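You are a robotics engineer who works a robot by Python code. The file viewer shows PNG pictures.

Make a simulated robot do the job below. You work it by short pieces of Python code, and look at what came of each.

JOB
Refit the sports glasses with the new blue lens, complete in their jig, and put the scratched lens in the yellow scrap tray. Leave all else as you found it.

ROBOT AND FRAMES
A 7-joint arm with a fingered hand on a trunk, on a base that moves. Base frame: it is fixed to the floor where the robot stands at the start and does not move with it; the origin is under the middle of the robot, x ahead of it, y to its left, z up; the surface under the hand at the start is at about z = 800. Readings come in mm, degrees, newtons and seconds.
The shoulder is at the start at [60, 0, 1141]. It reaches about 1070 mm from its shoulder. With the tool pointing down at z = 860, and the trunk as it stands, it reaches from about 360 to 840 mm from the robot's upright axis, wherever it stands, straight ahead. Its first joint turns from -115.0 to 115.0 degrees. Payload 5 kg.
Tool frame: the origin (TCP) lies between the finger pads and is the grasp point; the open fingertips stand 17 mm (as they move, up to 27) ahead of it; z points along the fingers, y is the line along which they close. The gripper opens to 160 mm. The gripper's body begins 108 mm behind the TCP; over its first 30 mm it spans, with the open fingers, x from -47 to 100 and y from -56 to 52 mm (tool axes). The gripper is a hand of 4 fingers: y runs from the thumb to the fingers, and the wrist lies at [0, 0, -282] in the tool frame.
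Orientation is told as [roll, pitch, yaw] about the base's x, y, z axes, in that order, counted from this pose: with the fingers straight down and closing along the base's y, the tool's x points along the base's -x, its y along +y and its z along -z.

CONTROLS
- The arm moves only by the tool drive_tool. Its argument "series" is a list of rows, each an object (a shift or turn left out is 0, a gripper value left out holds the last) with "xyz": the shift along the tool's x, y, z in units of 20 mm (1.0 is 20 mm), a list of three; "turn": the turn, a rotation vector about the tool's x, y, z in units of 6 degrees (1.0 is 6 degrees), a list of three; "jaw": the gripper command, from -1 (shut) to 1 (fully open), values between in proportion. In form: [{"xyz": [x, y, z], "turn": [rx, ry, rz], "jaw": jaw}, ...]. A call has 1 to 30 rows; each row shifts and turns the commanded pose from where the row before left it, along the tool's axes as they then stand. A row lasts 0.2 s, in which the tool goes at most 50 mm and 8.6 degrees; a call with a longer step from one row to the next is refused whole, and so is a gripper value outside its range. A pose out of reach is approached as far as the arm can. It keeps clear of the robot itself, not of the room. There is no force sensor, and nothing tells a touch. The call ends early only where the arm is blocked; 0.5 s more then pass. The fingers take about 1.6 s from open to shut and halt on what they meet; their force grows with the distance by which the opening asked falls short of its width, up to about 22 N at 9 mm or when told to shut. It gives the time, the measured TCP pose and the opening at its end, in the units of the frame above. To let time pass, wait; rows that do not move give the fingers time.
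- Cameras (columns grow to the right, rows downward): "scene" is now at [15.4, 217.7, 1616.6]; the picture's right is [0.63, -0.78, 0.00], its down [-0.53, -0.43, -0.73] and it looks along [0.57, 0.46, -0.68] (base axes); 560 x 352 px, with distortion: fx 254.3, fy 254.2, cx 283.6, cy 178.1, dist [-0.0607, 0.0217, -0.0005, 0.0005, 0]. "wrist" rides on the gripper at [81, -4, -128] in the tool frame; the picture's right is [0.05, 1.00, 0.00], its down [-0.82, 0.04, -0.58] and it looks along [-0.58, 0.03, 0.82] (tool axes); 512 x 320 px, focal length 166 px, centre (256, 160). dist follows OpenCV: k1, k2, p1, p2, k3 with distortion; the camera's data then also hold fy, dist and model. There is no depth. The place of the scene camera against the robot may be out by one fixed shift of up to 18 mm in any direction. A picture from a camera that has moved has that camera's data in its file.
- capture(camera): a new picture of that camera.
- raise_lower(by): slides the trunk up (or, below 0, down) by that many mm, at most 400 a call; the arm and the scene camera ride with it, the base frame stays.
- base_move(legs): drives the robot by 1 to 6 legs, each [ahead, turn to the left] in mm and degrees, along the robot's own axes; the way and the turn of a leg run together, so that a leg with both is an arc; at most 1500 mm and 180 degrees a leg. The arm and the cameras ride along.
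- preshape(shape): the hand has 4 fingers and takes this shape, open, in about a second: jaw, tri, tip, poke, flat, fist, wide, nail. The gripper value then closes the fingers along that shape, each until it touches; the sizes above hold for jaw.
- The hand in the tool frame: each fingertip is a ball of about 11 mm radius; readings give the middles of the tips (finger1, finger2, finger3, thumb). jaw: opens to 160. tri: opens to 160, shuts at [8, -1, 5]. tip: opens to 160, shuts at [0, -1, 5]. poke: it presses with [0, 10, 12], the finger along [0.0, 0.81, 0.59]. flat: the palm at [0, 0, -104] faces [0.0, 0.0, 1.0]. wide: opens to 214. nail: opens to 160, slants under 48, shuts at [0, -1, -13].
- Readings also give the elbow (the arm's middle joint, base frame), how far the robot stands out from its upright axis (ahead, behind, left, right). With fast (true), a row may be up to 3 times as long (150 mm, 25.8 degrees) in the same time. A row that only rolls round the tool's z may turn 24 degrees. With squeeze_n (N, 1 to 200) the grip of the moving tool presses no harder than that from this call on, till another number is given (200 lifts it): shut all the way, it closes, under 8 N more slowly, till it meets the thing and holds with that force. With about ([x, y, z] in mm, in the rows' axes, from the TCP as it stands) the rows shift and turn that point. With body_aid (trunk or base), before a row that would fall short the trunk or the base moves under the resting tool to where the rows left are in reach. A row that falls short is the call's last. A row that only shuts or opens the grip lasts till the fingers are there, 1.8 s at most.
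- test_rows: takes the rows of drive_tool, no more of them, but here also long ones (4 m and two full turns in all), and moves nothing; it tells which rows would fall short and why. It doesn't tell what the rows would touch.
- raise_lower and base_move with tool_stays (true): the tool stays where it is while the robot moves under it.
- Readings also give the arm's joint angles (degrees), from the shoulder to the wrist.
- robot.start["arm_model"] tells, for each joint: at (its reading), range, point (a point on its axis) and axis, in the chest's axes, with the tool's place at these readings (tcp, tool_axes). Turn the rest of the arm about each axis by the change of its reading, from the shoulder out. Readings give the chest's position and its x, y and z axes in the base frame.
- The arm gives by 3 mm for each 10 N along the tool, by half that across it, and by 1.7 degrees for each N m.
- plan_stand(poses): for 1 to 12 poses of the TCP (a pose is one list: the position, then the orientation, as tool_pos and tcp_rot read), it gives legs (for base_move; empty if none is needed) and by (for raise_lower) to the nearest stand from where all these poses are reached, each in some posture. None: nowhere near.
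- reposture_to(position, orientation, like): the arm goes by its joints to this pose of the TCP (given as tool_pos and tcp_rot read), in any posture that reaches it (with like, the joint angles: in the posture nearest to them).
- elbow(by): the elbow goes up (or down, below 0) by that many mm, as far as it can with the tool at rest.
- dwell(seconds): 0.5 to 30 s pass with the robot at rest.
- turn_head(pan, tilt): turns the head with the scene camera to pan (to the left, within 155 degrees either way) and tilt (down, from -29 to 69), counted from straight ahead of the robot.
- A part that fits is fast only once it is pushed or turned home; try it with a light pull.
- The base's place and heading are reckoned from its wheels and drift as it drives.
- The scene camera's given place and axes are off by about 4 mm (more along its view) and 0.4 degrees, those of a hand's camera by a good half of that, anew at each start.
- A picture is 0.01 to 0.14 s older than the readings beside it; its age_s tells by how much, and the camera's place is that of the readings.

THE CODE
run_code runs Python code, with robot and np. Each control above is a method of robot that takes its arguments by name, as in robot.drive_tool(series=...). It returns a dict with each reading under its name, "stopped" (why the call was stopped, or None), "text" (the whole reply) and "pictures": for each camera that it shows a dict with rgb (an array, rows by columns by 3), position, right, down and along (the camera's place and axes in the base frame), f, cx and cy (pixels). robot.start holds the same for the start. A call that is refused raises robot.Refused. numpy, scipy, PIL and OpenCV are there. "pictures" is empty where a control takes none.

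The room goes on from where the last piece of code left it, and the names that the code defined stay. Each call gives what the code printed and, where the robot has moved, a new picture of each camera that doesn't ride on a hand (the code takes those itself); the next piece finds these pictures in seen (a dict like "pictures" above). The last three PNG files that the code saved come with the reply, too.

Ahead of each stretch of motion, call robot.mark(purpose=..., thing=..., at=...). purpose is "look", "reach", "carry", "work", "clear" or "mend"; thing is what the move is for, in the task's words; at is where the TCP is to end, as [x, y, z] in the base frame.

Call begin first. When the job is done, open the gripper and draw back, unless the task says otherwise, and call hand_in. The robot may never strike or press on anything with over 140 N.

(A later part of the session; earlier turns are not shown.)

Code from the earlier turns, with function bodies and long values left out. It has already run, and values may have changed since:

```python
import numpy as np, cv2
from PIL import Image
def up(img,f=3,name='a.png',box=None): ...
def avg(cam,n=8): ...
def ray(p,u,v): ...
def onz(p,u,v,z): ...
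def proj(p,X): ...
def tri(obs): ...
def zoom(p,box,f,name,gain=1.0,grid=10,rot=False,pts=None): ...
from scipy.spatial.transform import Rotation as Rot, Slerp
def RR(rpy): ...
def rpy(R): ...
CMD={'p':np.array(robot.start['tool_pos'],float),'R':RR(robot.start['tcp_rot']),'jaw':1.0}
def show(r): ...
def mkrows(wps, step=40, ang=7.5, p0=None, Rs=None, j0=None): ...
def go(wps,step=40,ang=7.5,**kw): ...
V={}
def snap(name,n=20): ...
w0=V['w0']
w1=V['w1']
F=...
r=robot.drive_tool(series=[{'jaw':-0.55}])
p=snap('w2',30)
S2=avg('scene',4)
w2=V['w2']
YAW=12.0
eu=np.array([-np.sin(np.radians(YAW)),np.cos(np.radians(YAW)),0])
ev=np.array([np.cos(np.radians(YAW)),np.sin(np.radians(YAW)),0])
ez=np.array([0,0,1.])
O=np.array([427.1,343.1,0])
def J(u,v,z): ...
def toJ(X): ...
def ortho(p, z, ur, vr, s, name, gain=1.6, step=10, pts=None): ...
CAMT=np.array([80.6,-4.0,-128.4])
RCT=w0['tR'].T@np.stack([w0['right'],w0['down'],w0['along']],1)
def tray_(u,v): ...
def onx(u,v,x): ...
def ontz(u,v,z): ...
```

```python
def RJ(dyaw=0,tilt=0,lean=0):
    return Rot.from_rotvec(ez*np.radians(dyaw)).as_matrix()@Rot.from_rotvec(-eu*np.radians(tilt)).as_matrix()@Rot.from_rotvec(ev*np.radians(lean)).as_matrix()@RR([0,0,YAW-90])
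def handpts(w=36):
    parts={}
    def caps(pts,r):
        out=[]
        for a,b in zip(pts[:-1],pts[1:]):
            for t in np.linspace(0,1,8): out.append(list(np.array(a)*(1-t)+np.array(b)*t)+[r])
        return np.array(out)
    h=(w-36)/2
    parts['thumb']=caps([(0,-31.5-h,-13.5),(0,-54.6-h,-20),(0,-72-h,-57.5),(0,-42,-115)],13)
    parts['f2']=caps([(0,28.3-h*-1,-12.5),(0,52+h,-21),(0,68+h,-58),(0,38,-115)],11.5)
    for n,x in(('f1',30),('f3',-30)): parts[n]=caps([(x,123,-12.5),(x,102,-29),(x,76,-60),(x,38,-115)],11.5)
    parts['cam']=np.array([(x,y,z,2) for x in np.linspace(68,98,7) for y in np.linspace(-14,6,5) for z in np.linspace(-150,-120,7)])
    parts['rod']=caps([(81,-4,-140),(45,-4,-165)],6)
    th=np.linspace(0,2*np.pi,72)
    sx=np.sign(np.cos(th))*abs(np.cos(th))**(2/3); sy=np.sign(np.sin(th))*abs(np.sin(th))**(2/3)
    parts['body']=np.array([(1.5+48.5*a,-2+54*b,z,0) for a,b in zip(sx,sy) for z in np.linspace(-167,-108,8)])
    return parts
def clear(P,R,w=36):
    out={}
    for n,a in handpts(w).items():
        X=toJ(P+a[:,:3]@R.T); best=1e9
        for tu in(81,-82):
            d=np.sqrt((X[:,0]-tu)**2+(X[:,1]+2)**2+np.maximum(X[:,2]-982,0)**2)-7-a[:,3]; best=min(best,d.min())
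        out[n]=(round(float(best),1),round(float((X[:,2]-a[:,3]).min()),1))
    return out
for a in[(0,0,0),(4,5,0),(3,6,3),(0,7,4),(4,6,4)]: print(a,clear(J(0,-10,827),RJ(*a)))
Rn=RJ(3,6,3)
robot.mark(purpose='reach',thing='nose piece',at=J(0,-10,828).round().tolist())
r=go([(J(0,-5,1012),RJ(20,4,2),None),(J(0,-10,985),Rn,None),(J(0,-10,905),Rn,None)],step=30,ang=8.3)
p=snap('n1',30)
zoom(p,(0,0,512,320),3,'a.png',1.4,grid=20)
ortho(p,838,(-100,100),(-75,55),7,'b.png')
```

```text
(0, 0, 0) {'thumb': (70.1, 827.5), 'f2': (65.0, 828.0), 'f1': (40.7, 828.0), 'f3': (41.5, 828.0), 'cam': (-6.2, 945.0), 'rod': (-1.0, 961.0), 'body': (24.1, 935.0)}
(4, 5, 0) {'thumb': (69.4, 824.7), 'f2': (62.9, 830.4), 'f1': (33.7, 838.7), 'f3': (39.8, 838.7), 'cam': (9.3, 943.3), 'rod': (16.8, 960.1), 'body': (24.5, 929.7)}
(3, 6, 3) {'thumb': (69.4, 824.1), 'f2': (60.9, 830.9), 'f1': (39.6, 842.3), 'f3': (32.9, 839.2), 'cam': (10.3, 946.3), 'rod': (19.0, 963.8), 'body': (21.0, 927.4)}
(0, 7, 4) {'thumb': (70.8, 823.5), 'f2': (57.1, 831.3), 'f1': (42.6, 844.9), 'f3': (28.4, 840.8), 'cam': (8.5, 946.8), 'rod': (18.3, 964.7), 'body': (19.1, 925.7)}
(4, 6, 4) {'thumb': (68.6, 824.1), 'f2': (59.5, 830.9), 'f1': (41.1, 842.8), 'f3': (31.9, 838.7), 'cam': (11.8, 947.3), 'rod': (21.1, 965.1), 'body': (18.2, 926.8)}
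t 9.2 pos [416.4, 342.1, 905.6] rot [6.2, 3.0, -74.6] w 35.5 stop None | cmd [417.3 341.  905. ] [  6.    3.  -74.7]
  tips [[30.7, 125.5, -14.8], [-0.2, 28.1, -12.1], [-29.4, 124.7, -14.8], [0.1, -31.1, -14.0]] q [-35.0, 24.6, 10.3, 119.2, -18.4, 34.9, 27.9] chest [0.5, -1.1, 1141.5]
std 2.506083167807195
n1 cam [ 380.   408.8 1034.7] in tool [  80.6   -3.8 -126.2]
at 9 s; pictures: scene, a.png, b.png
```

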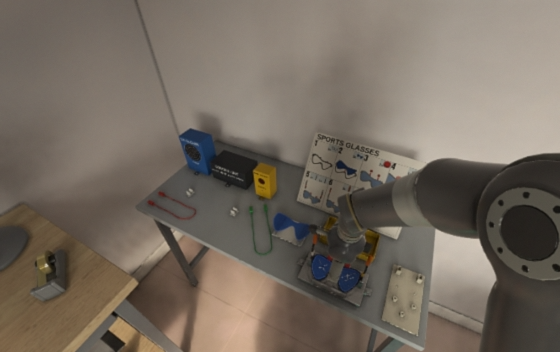

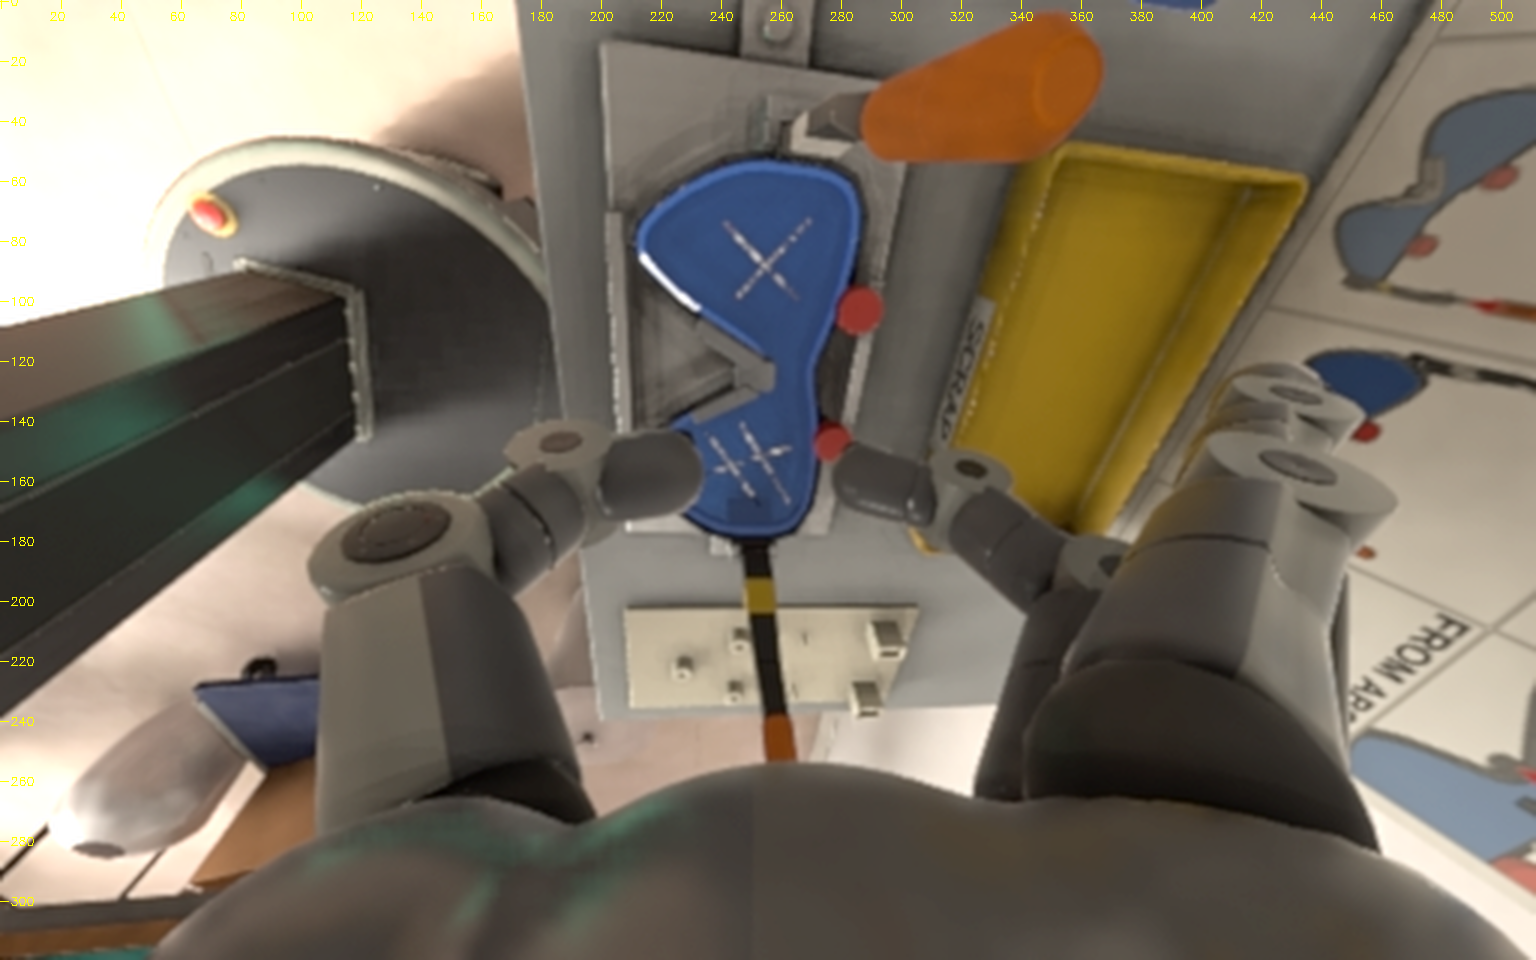

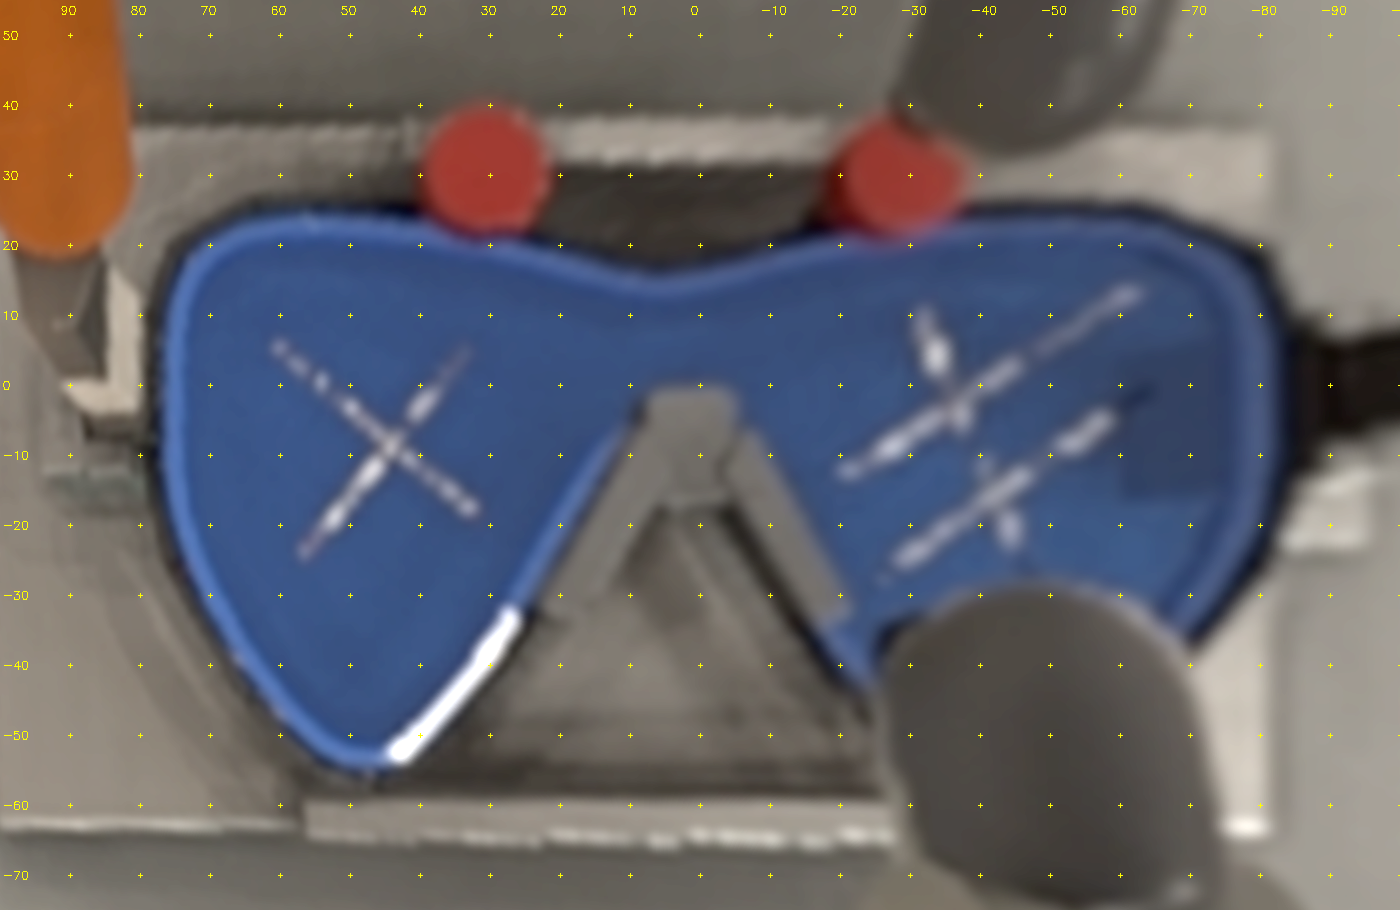

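```python
n1=V['n1']
print('sleeve top',toJ(tri([(n1,355,23.5),(w2,338.5,107.3)])[0]),toJ(onz(n1,355,23.5,986)))
zoom(n1,(195,0,315,100),12,'a.png',1.6,grid=5)
zoom(n1,(195,90,315,190),12,'b.png',1.6,grid=5)
zoom(w2,(188,25,330,112),11,'c.png',1.6,grid=5)
```

```text
sleeve top [ 84.57458263   1.02074003 977.61407602] [ 83.24954403  -3.58301699 986.        ]
at 9 s; pictures: a.png, b.png, c.png
```

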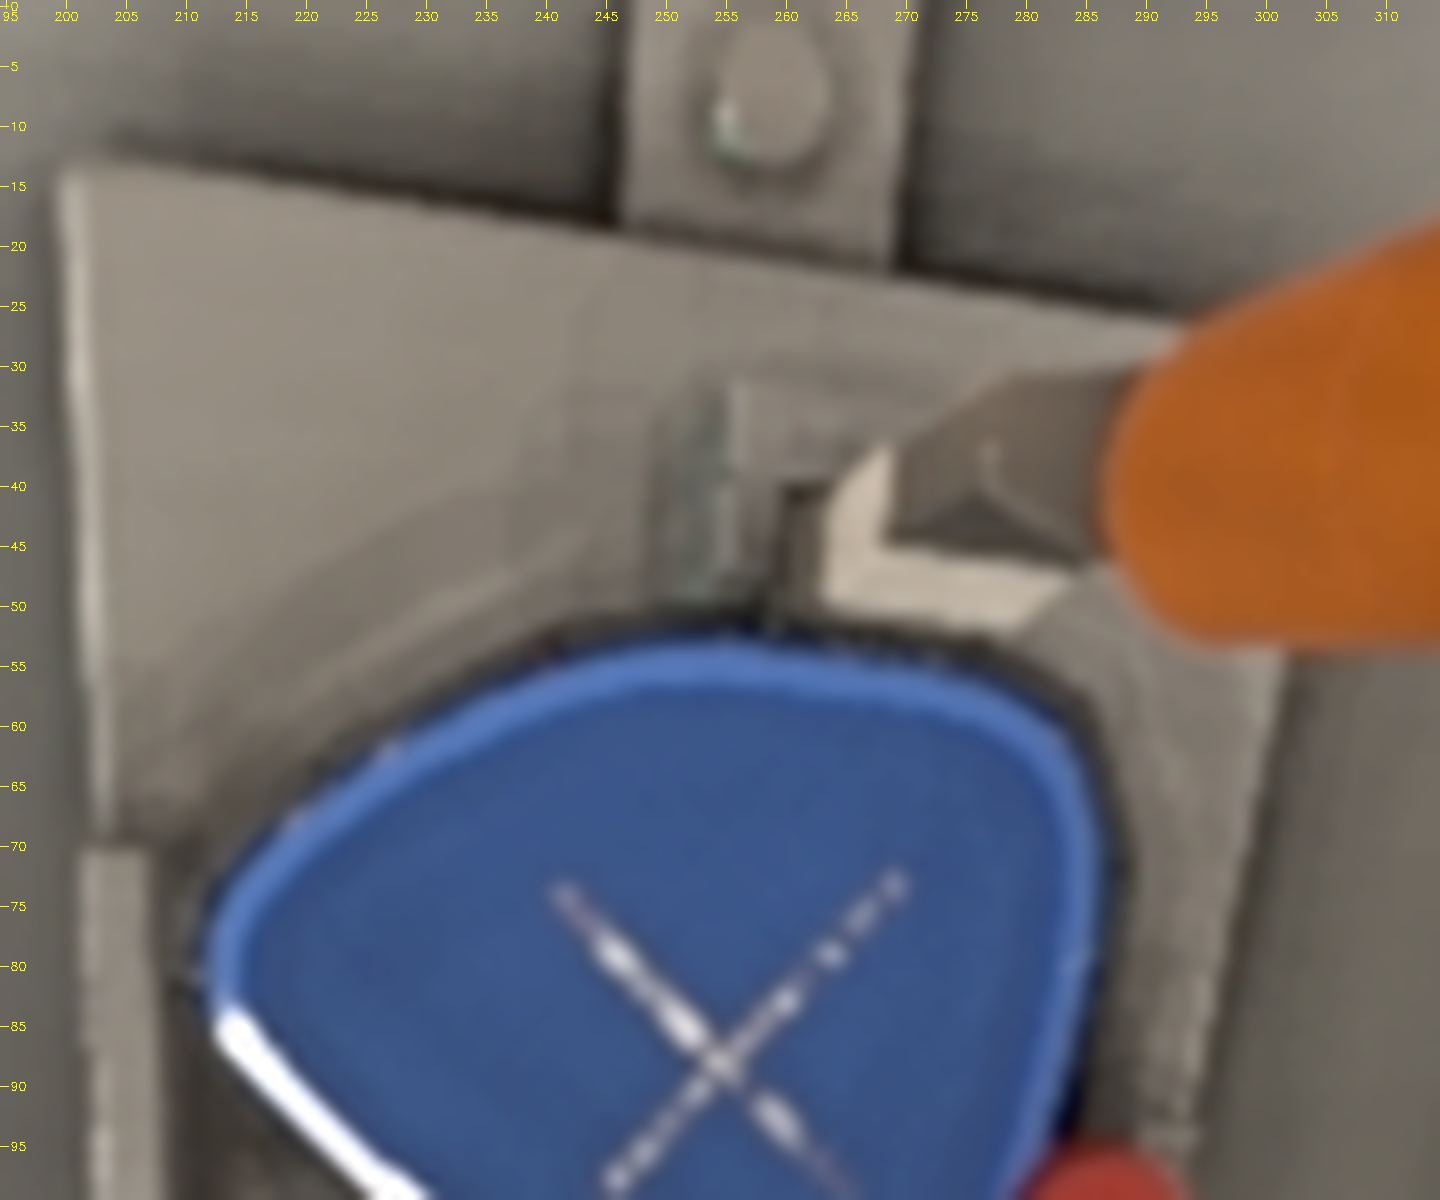

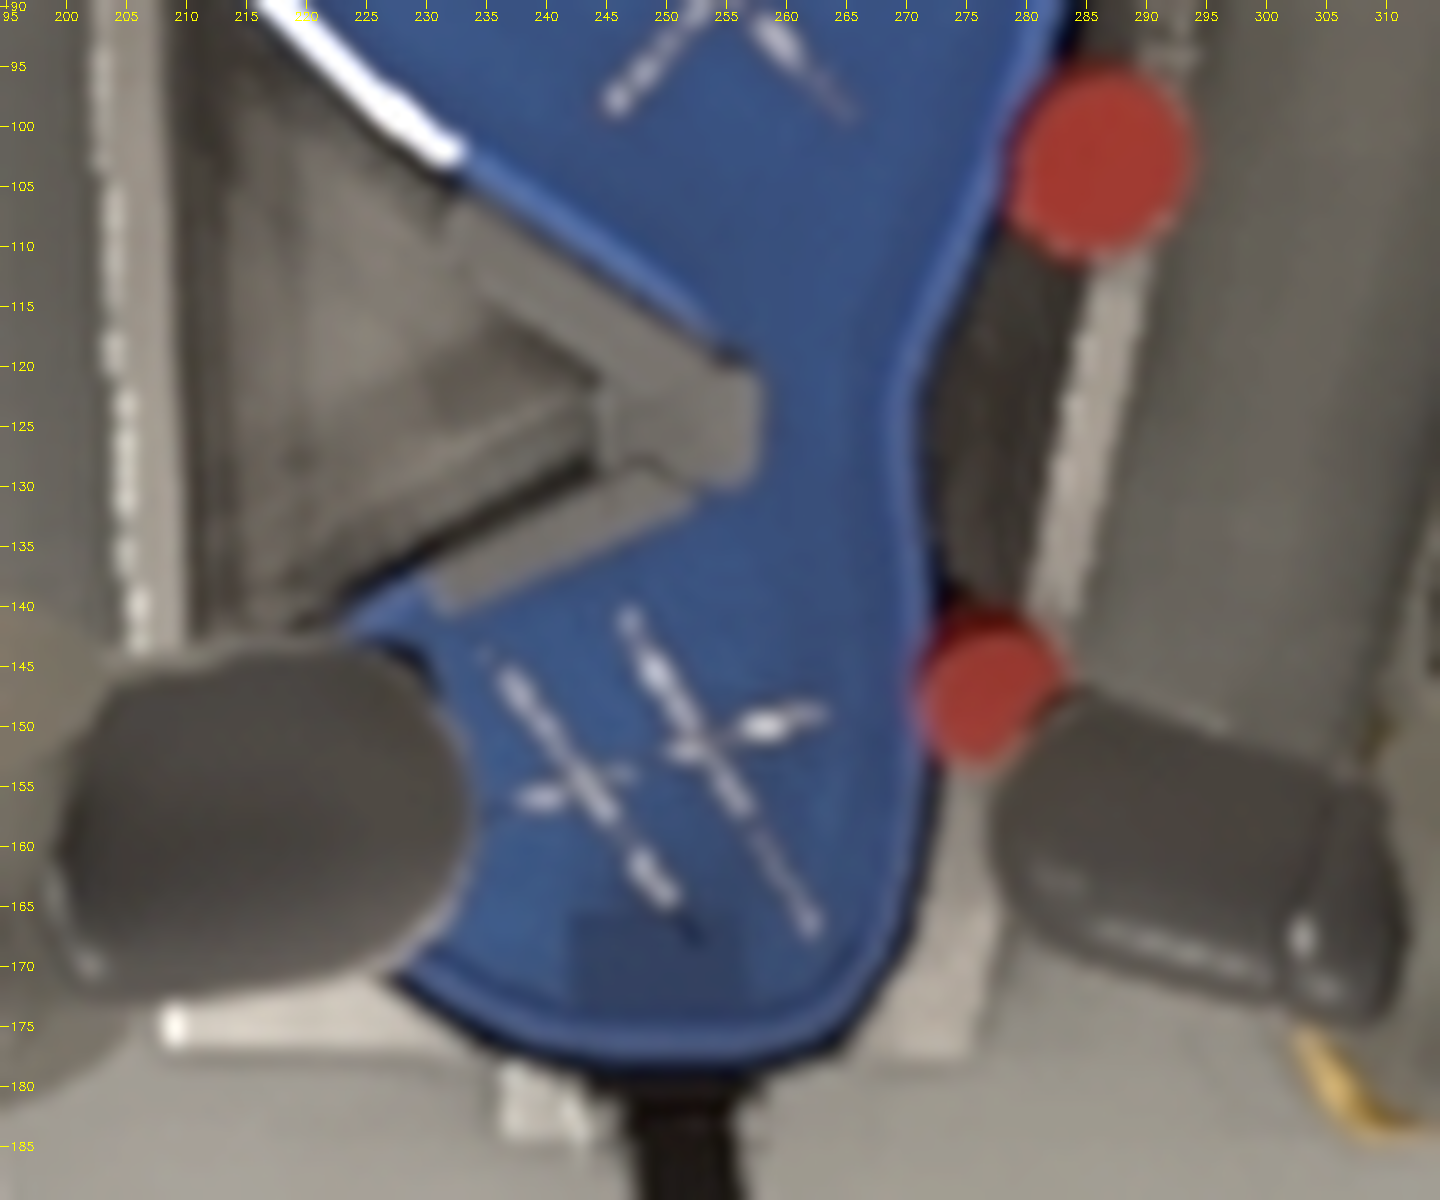

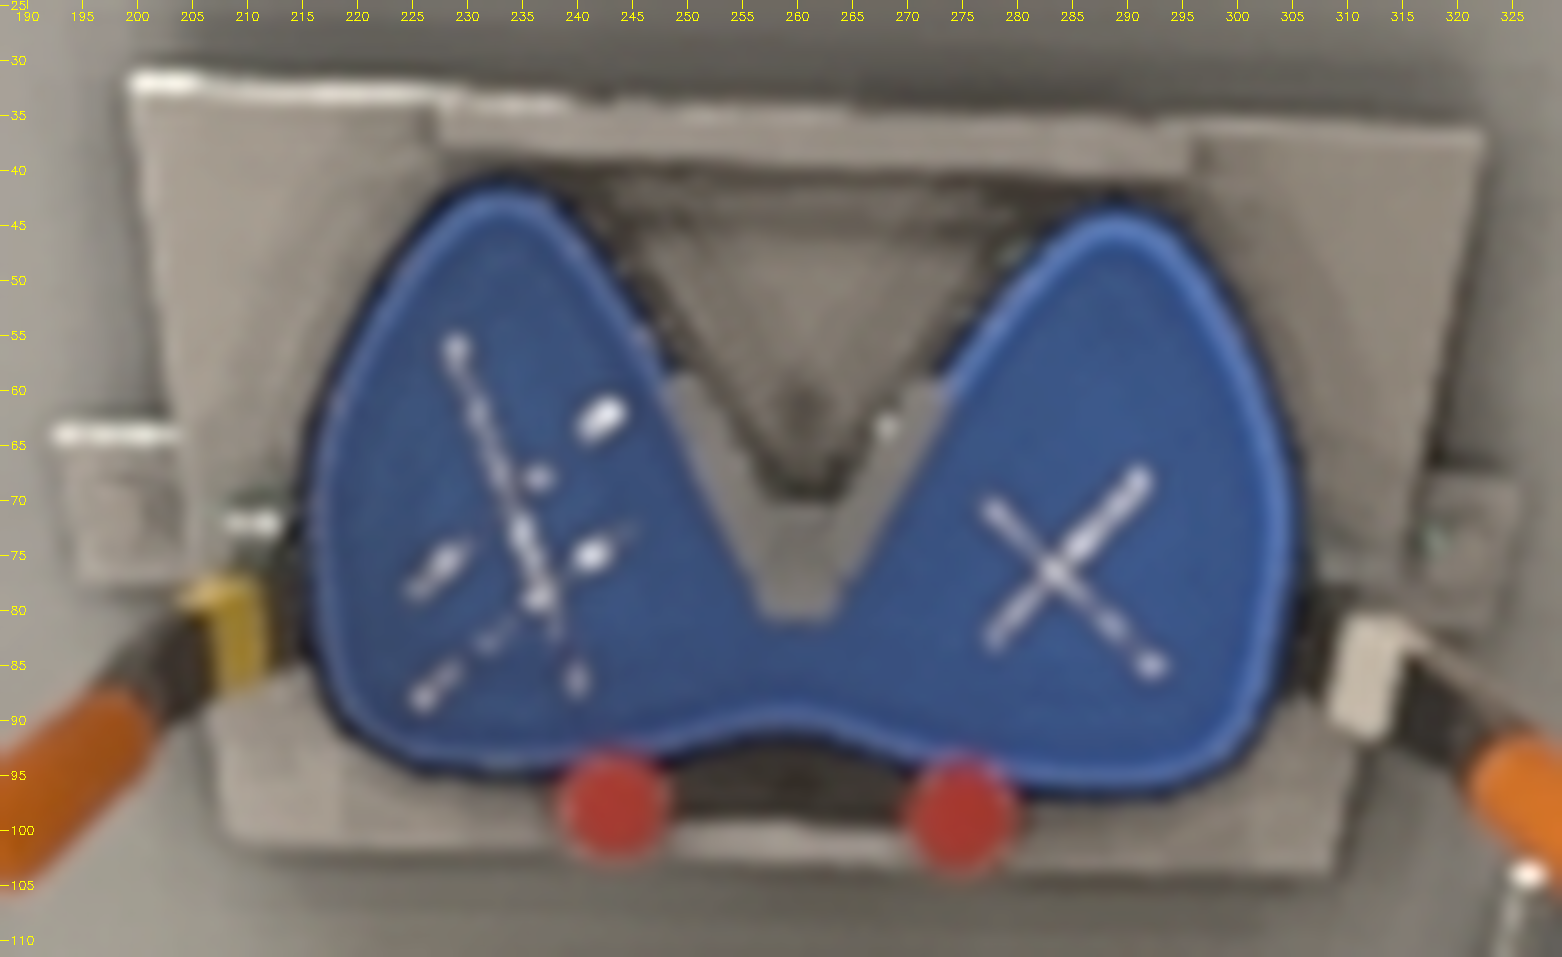

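```python
from scipy.optimize import least_squares
OBS={'w0':{'rackNR':(205.6,17),'rackNL':(276.5,2.2),'rackFL':(284.7,130.5),'sockA':(244.9,41.3),'sockL':(266.3,65.6),'sockR':(232.6,71.7),'rectL':(275.7,125.3),'rectR':(241.3,130.3),
 'pinR':(380.3,69.6),'jigFR':(322.5,84.5),'jigFL':(454,63.5),'apexR':(403.5,41.2),'apexL':(412.5,39.5),'wingRo':(399.5,13.5),'wingLo':(437,7.2),'crossL':(439.7,28.3),'sLa':(461,10),'sLb':(424.8,42.2),'sLc':(430.8,21.8),'sLd':(453.5,37.3),'topR':(443.3,57.5)},
'w2':{'pinR':(243.3,97.6),'pinL':(274.8,98.6),'jigFR':(208.3,101),'jigFL':(308.7,104),'jigNR':(199.2,31.7),'jigNL':(322.5,36.5),'apexR':(256.8,80.7),'apexL':(263,80.7),'wingRo':(247.5,59),'wingLo':(274,60.3),'crossL':(283.6,76.3),'sLb':(277.5,83.2),'sLc':(277.2,70.3),'sLd':(292.7,85.5),'wallNL':(295.7,40.8),'topR':(185.2,101.2),'sRa':(225.5,88.5),'hubN':(260.2,70),'dip':(259.2,90.7)},
'n1':{'pinL':(286,103.1),'pinR':(277.2,147.6),'jigFR':(275.2,177.5),'jigNR':(208.5,176.3),'jigNL':(199.7,13.5),'apexR':(257,130.2),'apexL':(258,120.6),'wingRo':(232,141.3),'wingLo':(233,105.5),'crossL':(254.5,87.7),'sLa':(241,73.5),'sLb':(265.7,99.5),'sLc':(245.3,98.4),'sLd':(269.5,72.8),'wallNL':(206.8,70.2),'sRa':(262.3,167.5),'hubN':(244.3,124.7),'dip':(270.7,125)}}
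def blob(p,u,v,r=2.5,dark=True):
    g=p['rgb'].astype(float).mean(2); 
    for it in range(4):
        ys,xs=np.mgrid[int(v)-6:int(v)+8,int(u)-6:int(u)+8]; m=(xs-u)**2+(ys-v)**2<=r*r
        a=g[ys,xs]; a=-a if dark else a
        wgt=np.clip(a-(0.5*a[m].max()+0.5*np.percentile(a[m],20))*1+0.2*(a[m].max()-np.percentile(a[m],20)),0,None)*m
        u,v=(wgt*xs).sum()/wgt.sum(),(wgt*ys).sum()/wgt.sum()
    return (round(float(u),2),round(float(v),2))
for k,px in dict(sockA=(132.2,51.3),sockL=(155,75.5),sockR=(125,74.2),rectL=(169.5,127.3),rectR=(138,126)).items(): OBS['w2'][k]=blob(w2,*px,r=3 if 'rect' in k else 2.3)
for k in('sockA','sockL','sockR','rectL','rectR'): OBS['w0'][k]=blob(w0,*OBS['w0'][k],r=3.5 if 'rect' in k else 2.3)
print(OBS['w2'],OBS['w0'])
PT={};VC={}
def corr(p,a,he):
    Rc=np.stack([p['right'],p['down'],p['along']],1)
    Rn=Rot.from_rotvec(np.radians(a[3:])).as_matrix()@Rc@Rot.from_rotvec(np.radians(he[3:6])).as_matrix()
    q=dict(p); q['position']=np.array(p['position'])+a[:3]+p['tR']@he[:3]; q['right'],q['down'],q['along']=Rn.T; return q
def BA(verbose=True):
    global HE
    vs=list(OBS); names=sorted({k for v in vs for k in OBS[v] if sum(k in OBS[x] for x in vs)>1})
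    X0=[PT[k] if k in PT else tri([(V[v],*OBS[v][k]) for v in vs if k in OBS[v]])[0] for k in names]
    def un(x): return x[:6],x[6:6+6*len(vs)].reshape(-1,6),x[6+6*len(vs):].reshape(-1,3)
    idx={v:[i for i,k in enumerate(names) if k in OBS[v]] for v in vs}
    ob={v:np.array([OBS[v][names[i]] for i in idx[v]]) for v in vs}
    def f(x):
        he,A,X=un(x); res=[he[:3]/2,he[3:]/0.25,(A[:,:3]/0.9).ravel(),(A[:,3:]/0.2).ravel()]
        for a,v in zip(A,vs): res.append(((proj(corr(V[v],a,he),X[idx[v]])-ob[v])/0.3).ravel())
        return np.concatenate(res)
    s=least_squares(f,np.concatenate([np.zeros(6+6*len(vs)),np.ravel(X0)]),loss='soft_l1',f_scale=2)
    he,A,X=un(s.x); HE=he
    for k,x in zip(names,X): PT[k]=x
    for a,v in zip(A,vs):
        VC[v]=corr(V[v],a,he); e=proj(VC[v],X[idx[v]])-ob[v]
        if verbose: print(v,a.round(2),'rms',np.sqrt((e**2).mean()).round(2),[(names[i],ee.round(1).tolist()) for i,ee in zip(idx[v],e) if abs(ee).max()>0.7])
    print('he',he.round(2))
    if verbose: print({k:toJ(PT[k]).round(1).tolist() for k in names})
BA()
```

```text
{'pinR': (243.3, 97.6), 'pinL': (274.8, 98.6), 'jigFR': (208.3, 101), 'jigFL': (308.7, 104), 'jigNR': (199.2, 31.7), 'jigNL': (322.5, 36.5), 'apexR': (256.8, 80.7), 'apexL': (263, 80.7), 'wingRo': (247.5, 59), 'wingLo': (274, 60.3), 'crossL': (283.6, 76.3), 'sLb': (277.5, 83.2), 'sLc': (277.2, 70.3), 'sLd': (292.7, 85.5), 'wallNL': (295.7, 40.8), 'topR': (185.2, 101.2), 'sRa': (225.5, 88.5), 'hubN': (260.2, 70), 'dip': (259.2, 90.7), 'sockA': (132.34, 51.65), 'sockL': (155.18, 75.63), 'sockR': (124.94, 74.54), 'rectL': (169.51, 127.46), 'rectR': (138.12, 126.36)} {'rackNR': (205.6, 17), 'rackNL': (276.5, 2.2), 'rackFL': (284.7, 130.5), 'sockA': (245.03, 41.43), 'sockL': (266.43, 65.73), 'sockR': (232.65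, 71.86), 'rectL': (275.92, 125.55), 'rectR': (241.29, 130.6), 'pinR': (380.3, 69.6), 'jigFR': (322.5, 84.5), 'jigFL': (454, 63.5), 'apexR': (403.5, 41.2), 'apexL': (412.5, 39.5), 'wingRo': (399.5, 13.5), 'wingLo': (437, 7.2), 'crossL': (439.7, 28.3), 'sLa': (461, 10), 'sLb': (424.8, 42.2), 'sLc': (430.8, 21.8), 'sLd': (453.5, 37.3), 'topR': (443.3, 57.5)}
w0 [-0.28 -0.29 -0.13  0.05 -0.12 -0.02] rms 0.15 []
w2 [ 0.26  0.31 -0.18 -0.03  0.12 -0.05] rms 0.3 [('sLb', [-1.3, 1.0])]
n1 [ 0.01 -0.03  0.31 -0.04 -0.01  0.13] rms 0.22 []
he [-0.26  0.07  0.02 -0.05  0.1  -0.06]
{'apexL': [6.4, -0.0, 837.1], 'apexR': [-5.7, 0.1, 838.0], 'crossL': [42.9, -7.3, 831.1], 'dip': [-0.1, 18.6, 831.5], 'hubN': [-0.1, -16.4, 836.6], 'jigFL': [105.8, 46.9, 809.9], 'jigFR': [-103.5, 46.6, 810.8], 'jigNL': [103.3, -67.0, 812.8], 'jigNR': [-104.5, -67.0, 808.9], 'pinL': [30.2, 31.2, 836.7], 'pinR': [-29.2, 30.8, 839.0], 'rectL': [-190.9, 101.7, 827.2], 'rectR': [-257.6, 101.4, 827.5], 'sLa': [56.4, -23.7, 836.3], 'sLb': [31.0, 6.8, 829.5], 'sLc': [29.9, -16.5, 828.6], 'sLd': [60.2, 6.0, 838.4], 'sRa': [-61.8, 14.4, 840.6], 'sockA': [-224.2, -34.5, 815.3], 'sockL': [-196.3, 2.2, 815.2], 'sockR': [-252.0, 2.2, 815.5], 'topR': [-81.3, -2.2, 985.5], 'wallNL': [55.5, -59.7, 831.9], 'wingLo': [22.8, -31.3, 838.7], 'wingRo': [-22.3, -31.8, 839.6]}
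at 9 s; pictures: none, as the robot has not moved
```

```python
CAMT=w0['tR'].T@(w0['position']-w0['tp'])
def tcp_of(p):
    Rc=np.stack([p['right'],p['down'],p['along']],1); R=Rc@RCT.T
    return np.array(p['position'])-R@CAMT,R
for v in('w2','n1'):
    P,R=tcp_of(VC[v]); print(v,(P-V[v]['cp']).round(1),(rpy(R)-rpy(V[v]['cR'])).round(2))
print('tray NL',toJ(tri([(VC['n1'],354,48.5),(VC['w2'],299.3,130),(VC['w0'],439,100.5)])[0]),'FL',toJ(onz(VC['n1'],434.5,60,827)))
Rn=RJ(5.5,2,0)
print(clear(J(0,-10,827),Rn))
r=go([(J(0.8,-10,849),Rn,None)],step=20)
p=snap('n2',30)
P,R=tcp_of(p); print(toJ(P),(rpy(R)-rpy(Rn)).round(2))
zoom(p,(0,0,512,320),3,'a.png',1.4,grid=20)
zoom(p,(180,20,330,125),11,'b.png',1.7,grid=5)
zoom(p,(180,105,330,230),10,'c.png',1.7,grid=5)
```

```text
w2 [ 4.3 -0.7 -1.6] [ 0.2   0.06 -0.01]
n1 [-0.1  0.4 -1.3] [ 0.3  -0.17  0.22]
tray NL [ 92.21669277  99.18729093 826.93107352] FL [ 92.94542855 207.5428185  827.        ]
{'thumb': (68.4, 826.4), 'f2': (62.3, 829.0), 'f1': (34.6, 832.3), 'f3': (43.9, 832.3), 'cam': (5.0, 944.4), 'rod': (11.6, 960.8), 'body': (23.7, 933.0)}
t 10.3 pos [417.6, 342.5, 849.0] rot [2.1, -0.2, -72.3] w 35.5 stop None | cmd [417.2 341.8 849. ] [  2.    0.  -72.5]
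  tips [[30.7, 125.5, -14.8], [-0.2, 28.1, -12.1], [-29.4, 124.7, -14.8], [0.1, -31.1, -14.0]] q [-36.8, 33.6, 9.0, 114.7, -20.9, 35.7, 27.4] chest [0.6, -1.1, 1141.5]
std 2.903164842290867
n2 cam [385.9 419.8 976.2] in tool [  82.8   -2.  -127.6]
[  3.77326203  -8.17452641 847.82910954] [ 0.01 -0.05  0.24]
at 10 s; pictures: scene, a.png, b.png, c.png
```

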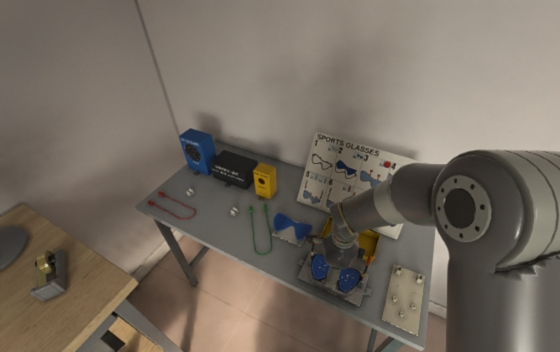

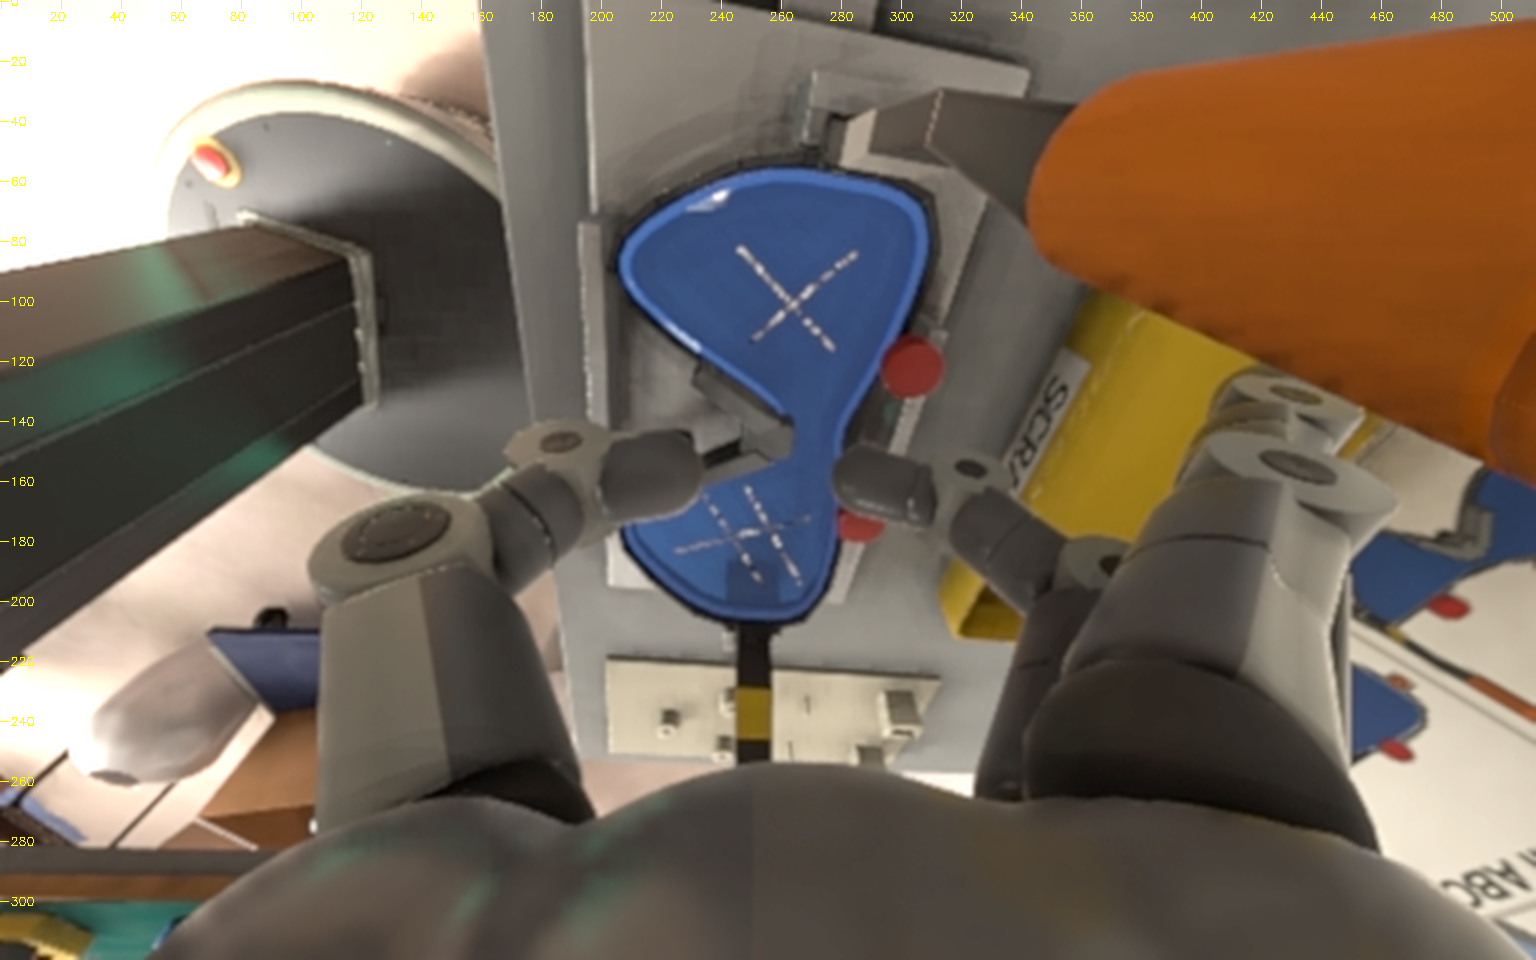

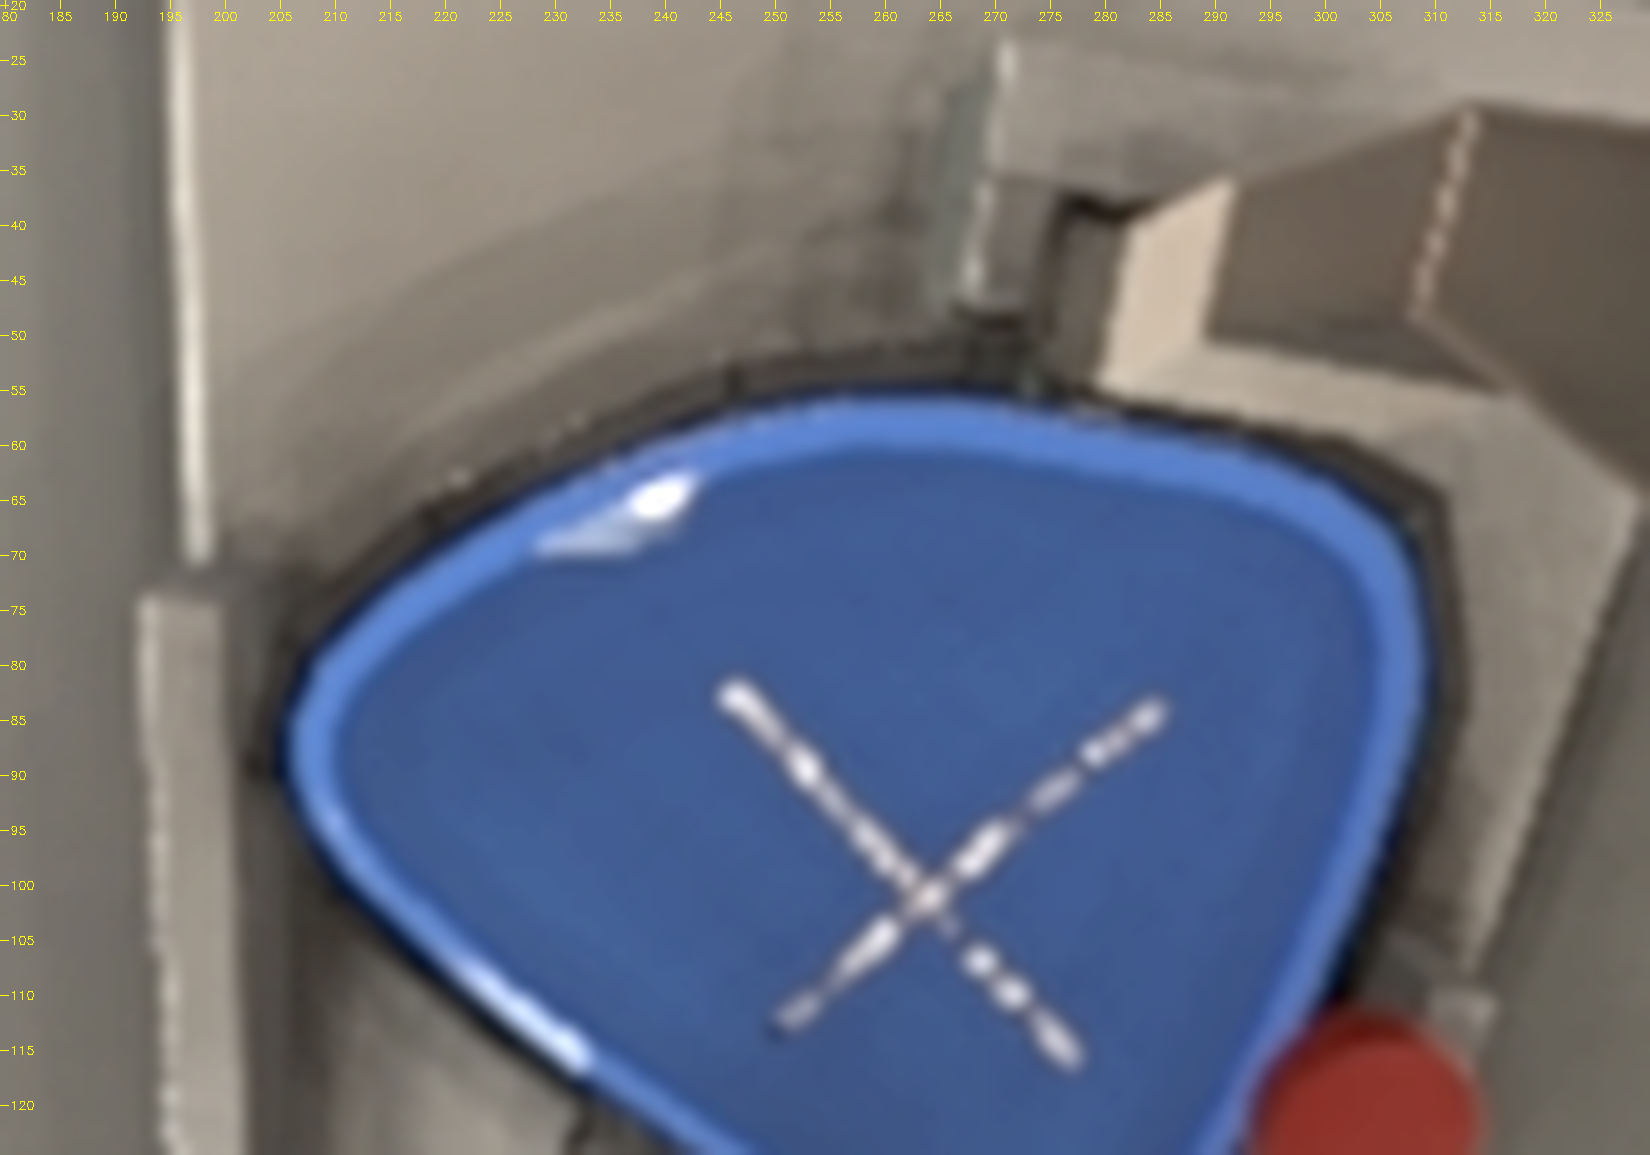

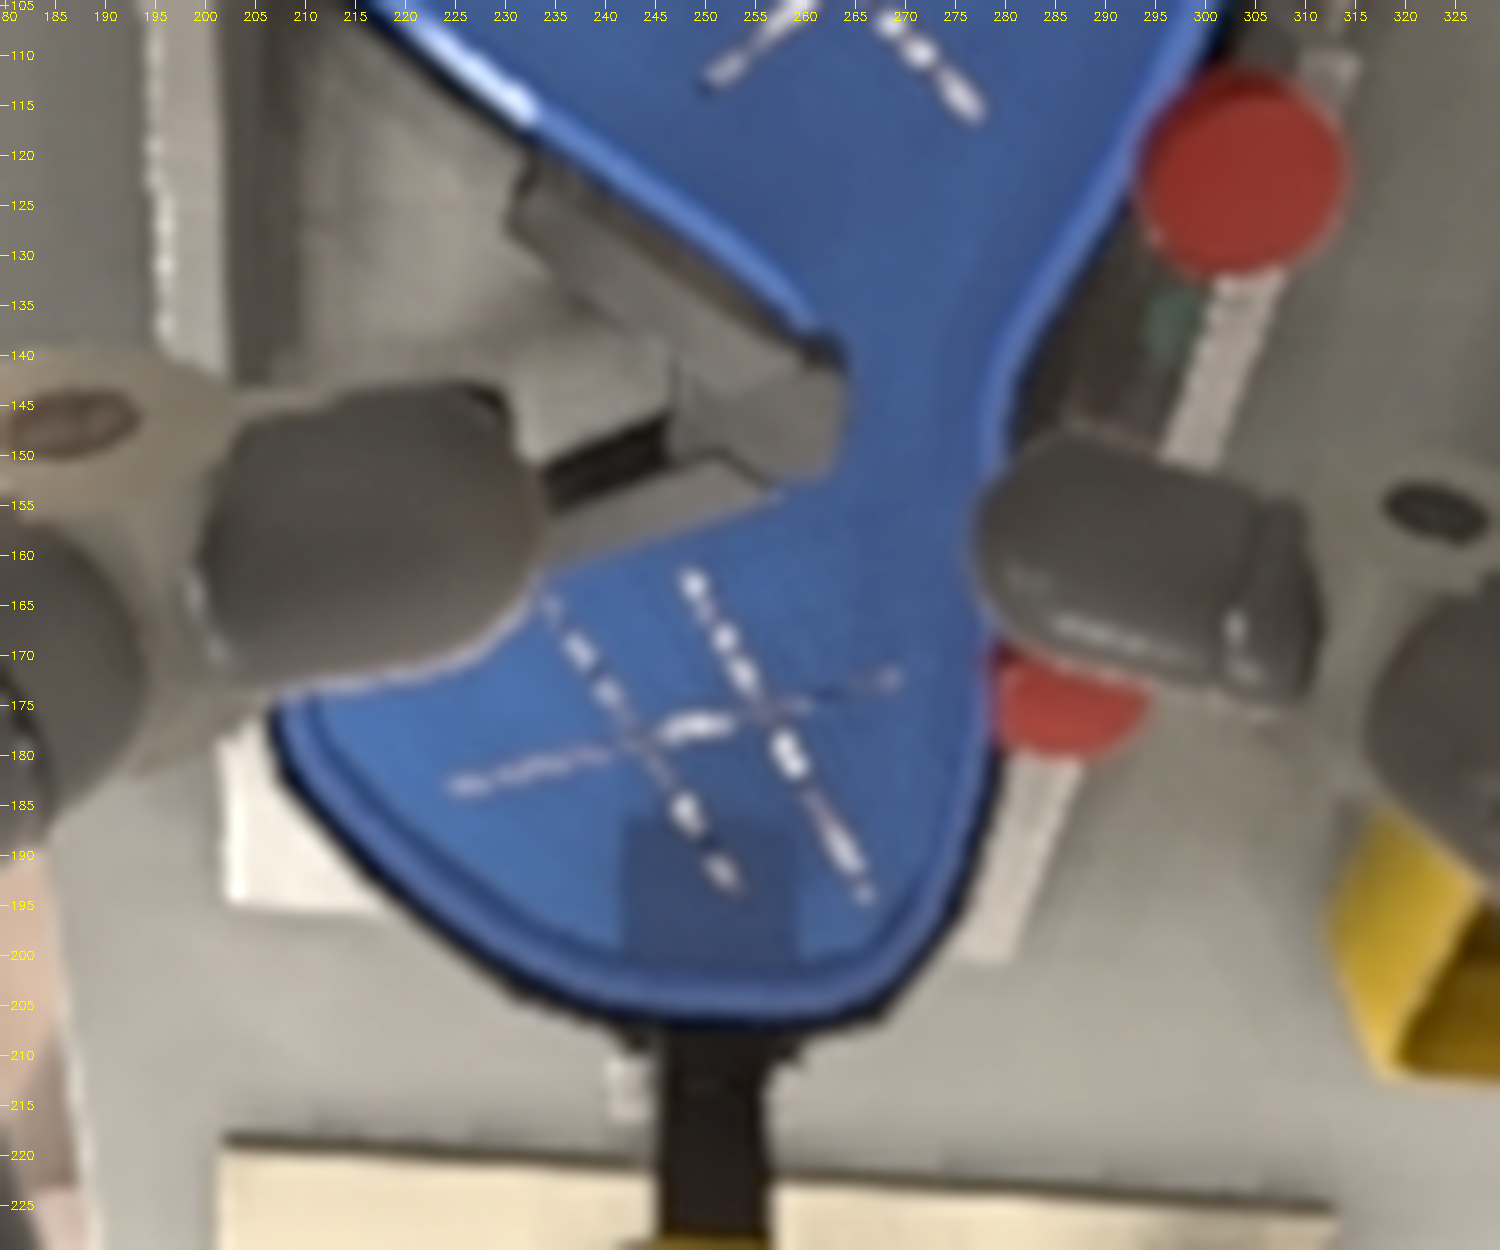

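```python
n2=V['n2']
OBS['n2']={'pinL':(303.8,122.6),'jigFR':(280.3,200.5),'jigNR':(202,195),'apexR':(262.6,152.3),'apexL':(264.5,141.7),'crossL':(263.8,101),'sLa':(245.8,82),'sLb':(277.7,116.5),'sLc':(250.3,112.8),'sLd':(285,83.8),'wallNL':(199.2,74),'sRa':(266.3,194.5),'hubN':(246.7,145.7),'rackNL':(201.5,219.3),'rackFL':(313,226.3),'wingLo':(234.5,124)}
OBS['w2'].pop('sLb'); OBS['w2'].pop('dip')
BA()
P,R=tcp_of(VC['n2']); print(toJ(P),(rpy(R)-rpy(Rn)).round(2),'cmd',toJ(CMD['p']))
# fingertip centres from the picture
for k,px,z in(('thumb',(219,157.3),-14),('f2',(289.3,159),-12.3)):
    d=ontz(*px,z); print(k,d.round(1), 'jig',toJ(P+R@d).round(1))
ortho(VC['n2'],838,(-45,45),(-50,45),13,'a.png',1.8,5)
print('sleeve edges', [np.round(toJ(onz(VC['n2'],*px,z)),1) for px,z in(((512,158),965),((512,6),965),((343,68),930))])
```

```text
w0 [-0.34 -0.24 -0.04  0.08 -0.11 -0.06] rms 0.2 [('sLb', [0.2, 0.8])]
w2 [ 0.39  0.4  -0.17 -0.03  0.1  -0.06] rms 0.22 []
n1 [0.43 0.55 0.62 0.05 0.05 0.16] rms 0.25 []
n2 [-0.48 -0.73 -0.38 -0.06 -0.09  0.03] rms 0.29 [('wingLo', [-1.3, -0.5])]
he [-0.97  0.02  0.32 -0.02  0.19  0.01]
{'apexL': [7.0, 0.7, 837.2], 'apexR': [-4.9, 0.8, 837.7], 'crossL': [43.2, -6.5, 831.9], 'hubN': [0.5, -15.7, 837.0], 'jigFL': [106.3, 47.6, 810.7], 'jigFR': [-102.8, 47.4, 810.5], 'jigNL': [103.5, -66.0, 814.1], 'jigNR': [-103.0, -66.3, 810.8], 'pinL': [30.7, 32.2, 836.4], 'pinR': [-28.6, 31.5, 839.2], 'rackFL': [-171.8, 126.7, 804.2], 'rackNL': [-171.9, -71.1, 803.0], 'rectL': [-190.3, 102.5, 826.5], 'rectR': [-257.2, 102.2, 826.5], 'sLa': [56.7, -23.1, 837.1], 'sLb': [31.2, 8.3, 830.8], 'sLc': [30.4, -15.9, 829.1], 'sLd': [60.3, 6.6, 839.3], 'sRa': [-61.3, 15.3, 840.0], 'sockA': [-223.5, -33.8, 814.5], 'sockL': [-195.6, 2.9, 814.5], 'sockR': [-251.4, 2.9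, 814.6], 'topR': [-80.9, -1.5, 985.3], 'wallNL': [56.1, -58.9, 832.7], 'wingLo': [22.9, -30.1, 840.1], 'wingRo': [-21.7, -31.0, 840.0]}
[  2.0541393   -7.95721853 847.31030012] [ 0.24 -0.16  0.37] cmd [ 8.00e-01 -1.00e+01  8.49e+02]
thumb [  1.  -30.4 -14. ] jig [-1.000e-01 -3.880e+01  8.601e+02]
f2 [  1.2  29.2 -12.3] jig [  6.2  20.4 860.7]
sleeve edges [array([ 77.6,  -2.1, 965. ]), array([ 85.4, -12.2, 965. ]), array([ 80.3,  -1.1, 930. ])]
at 10 s; pictures: a.png
```

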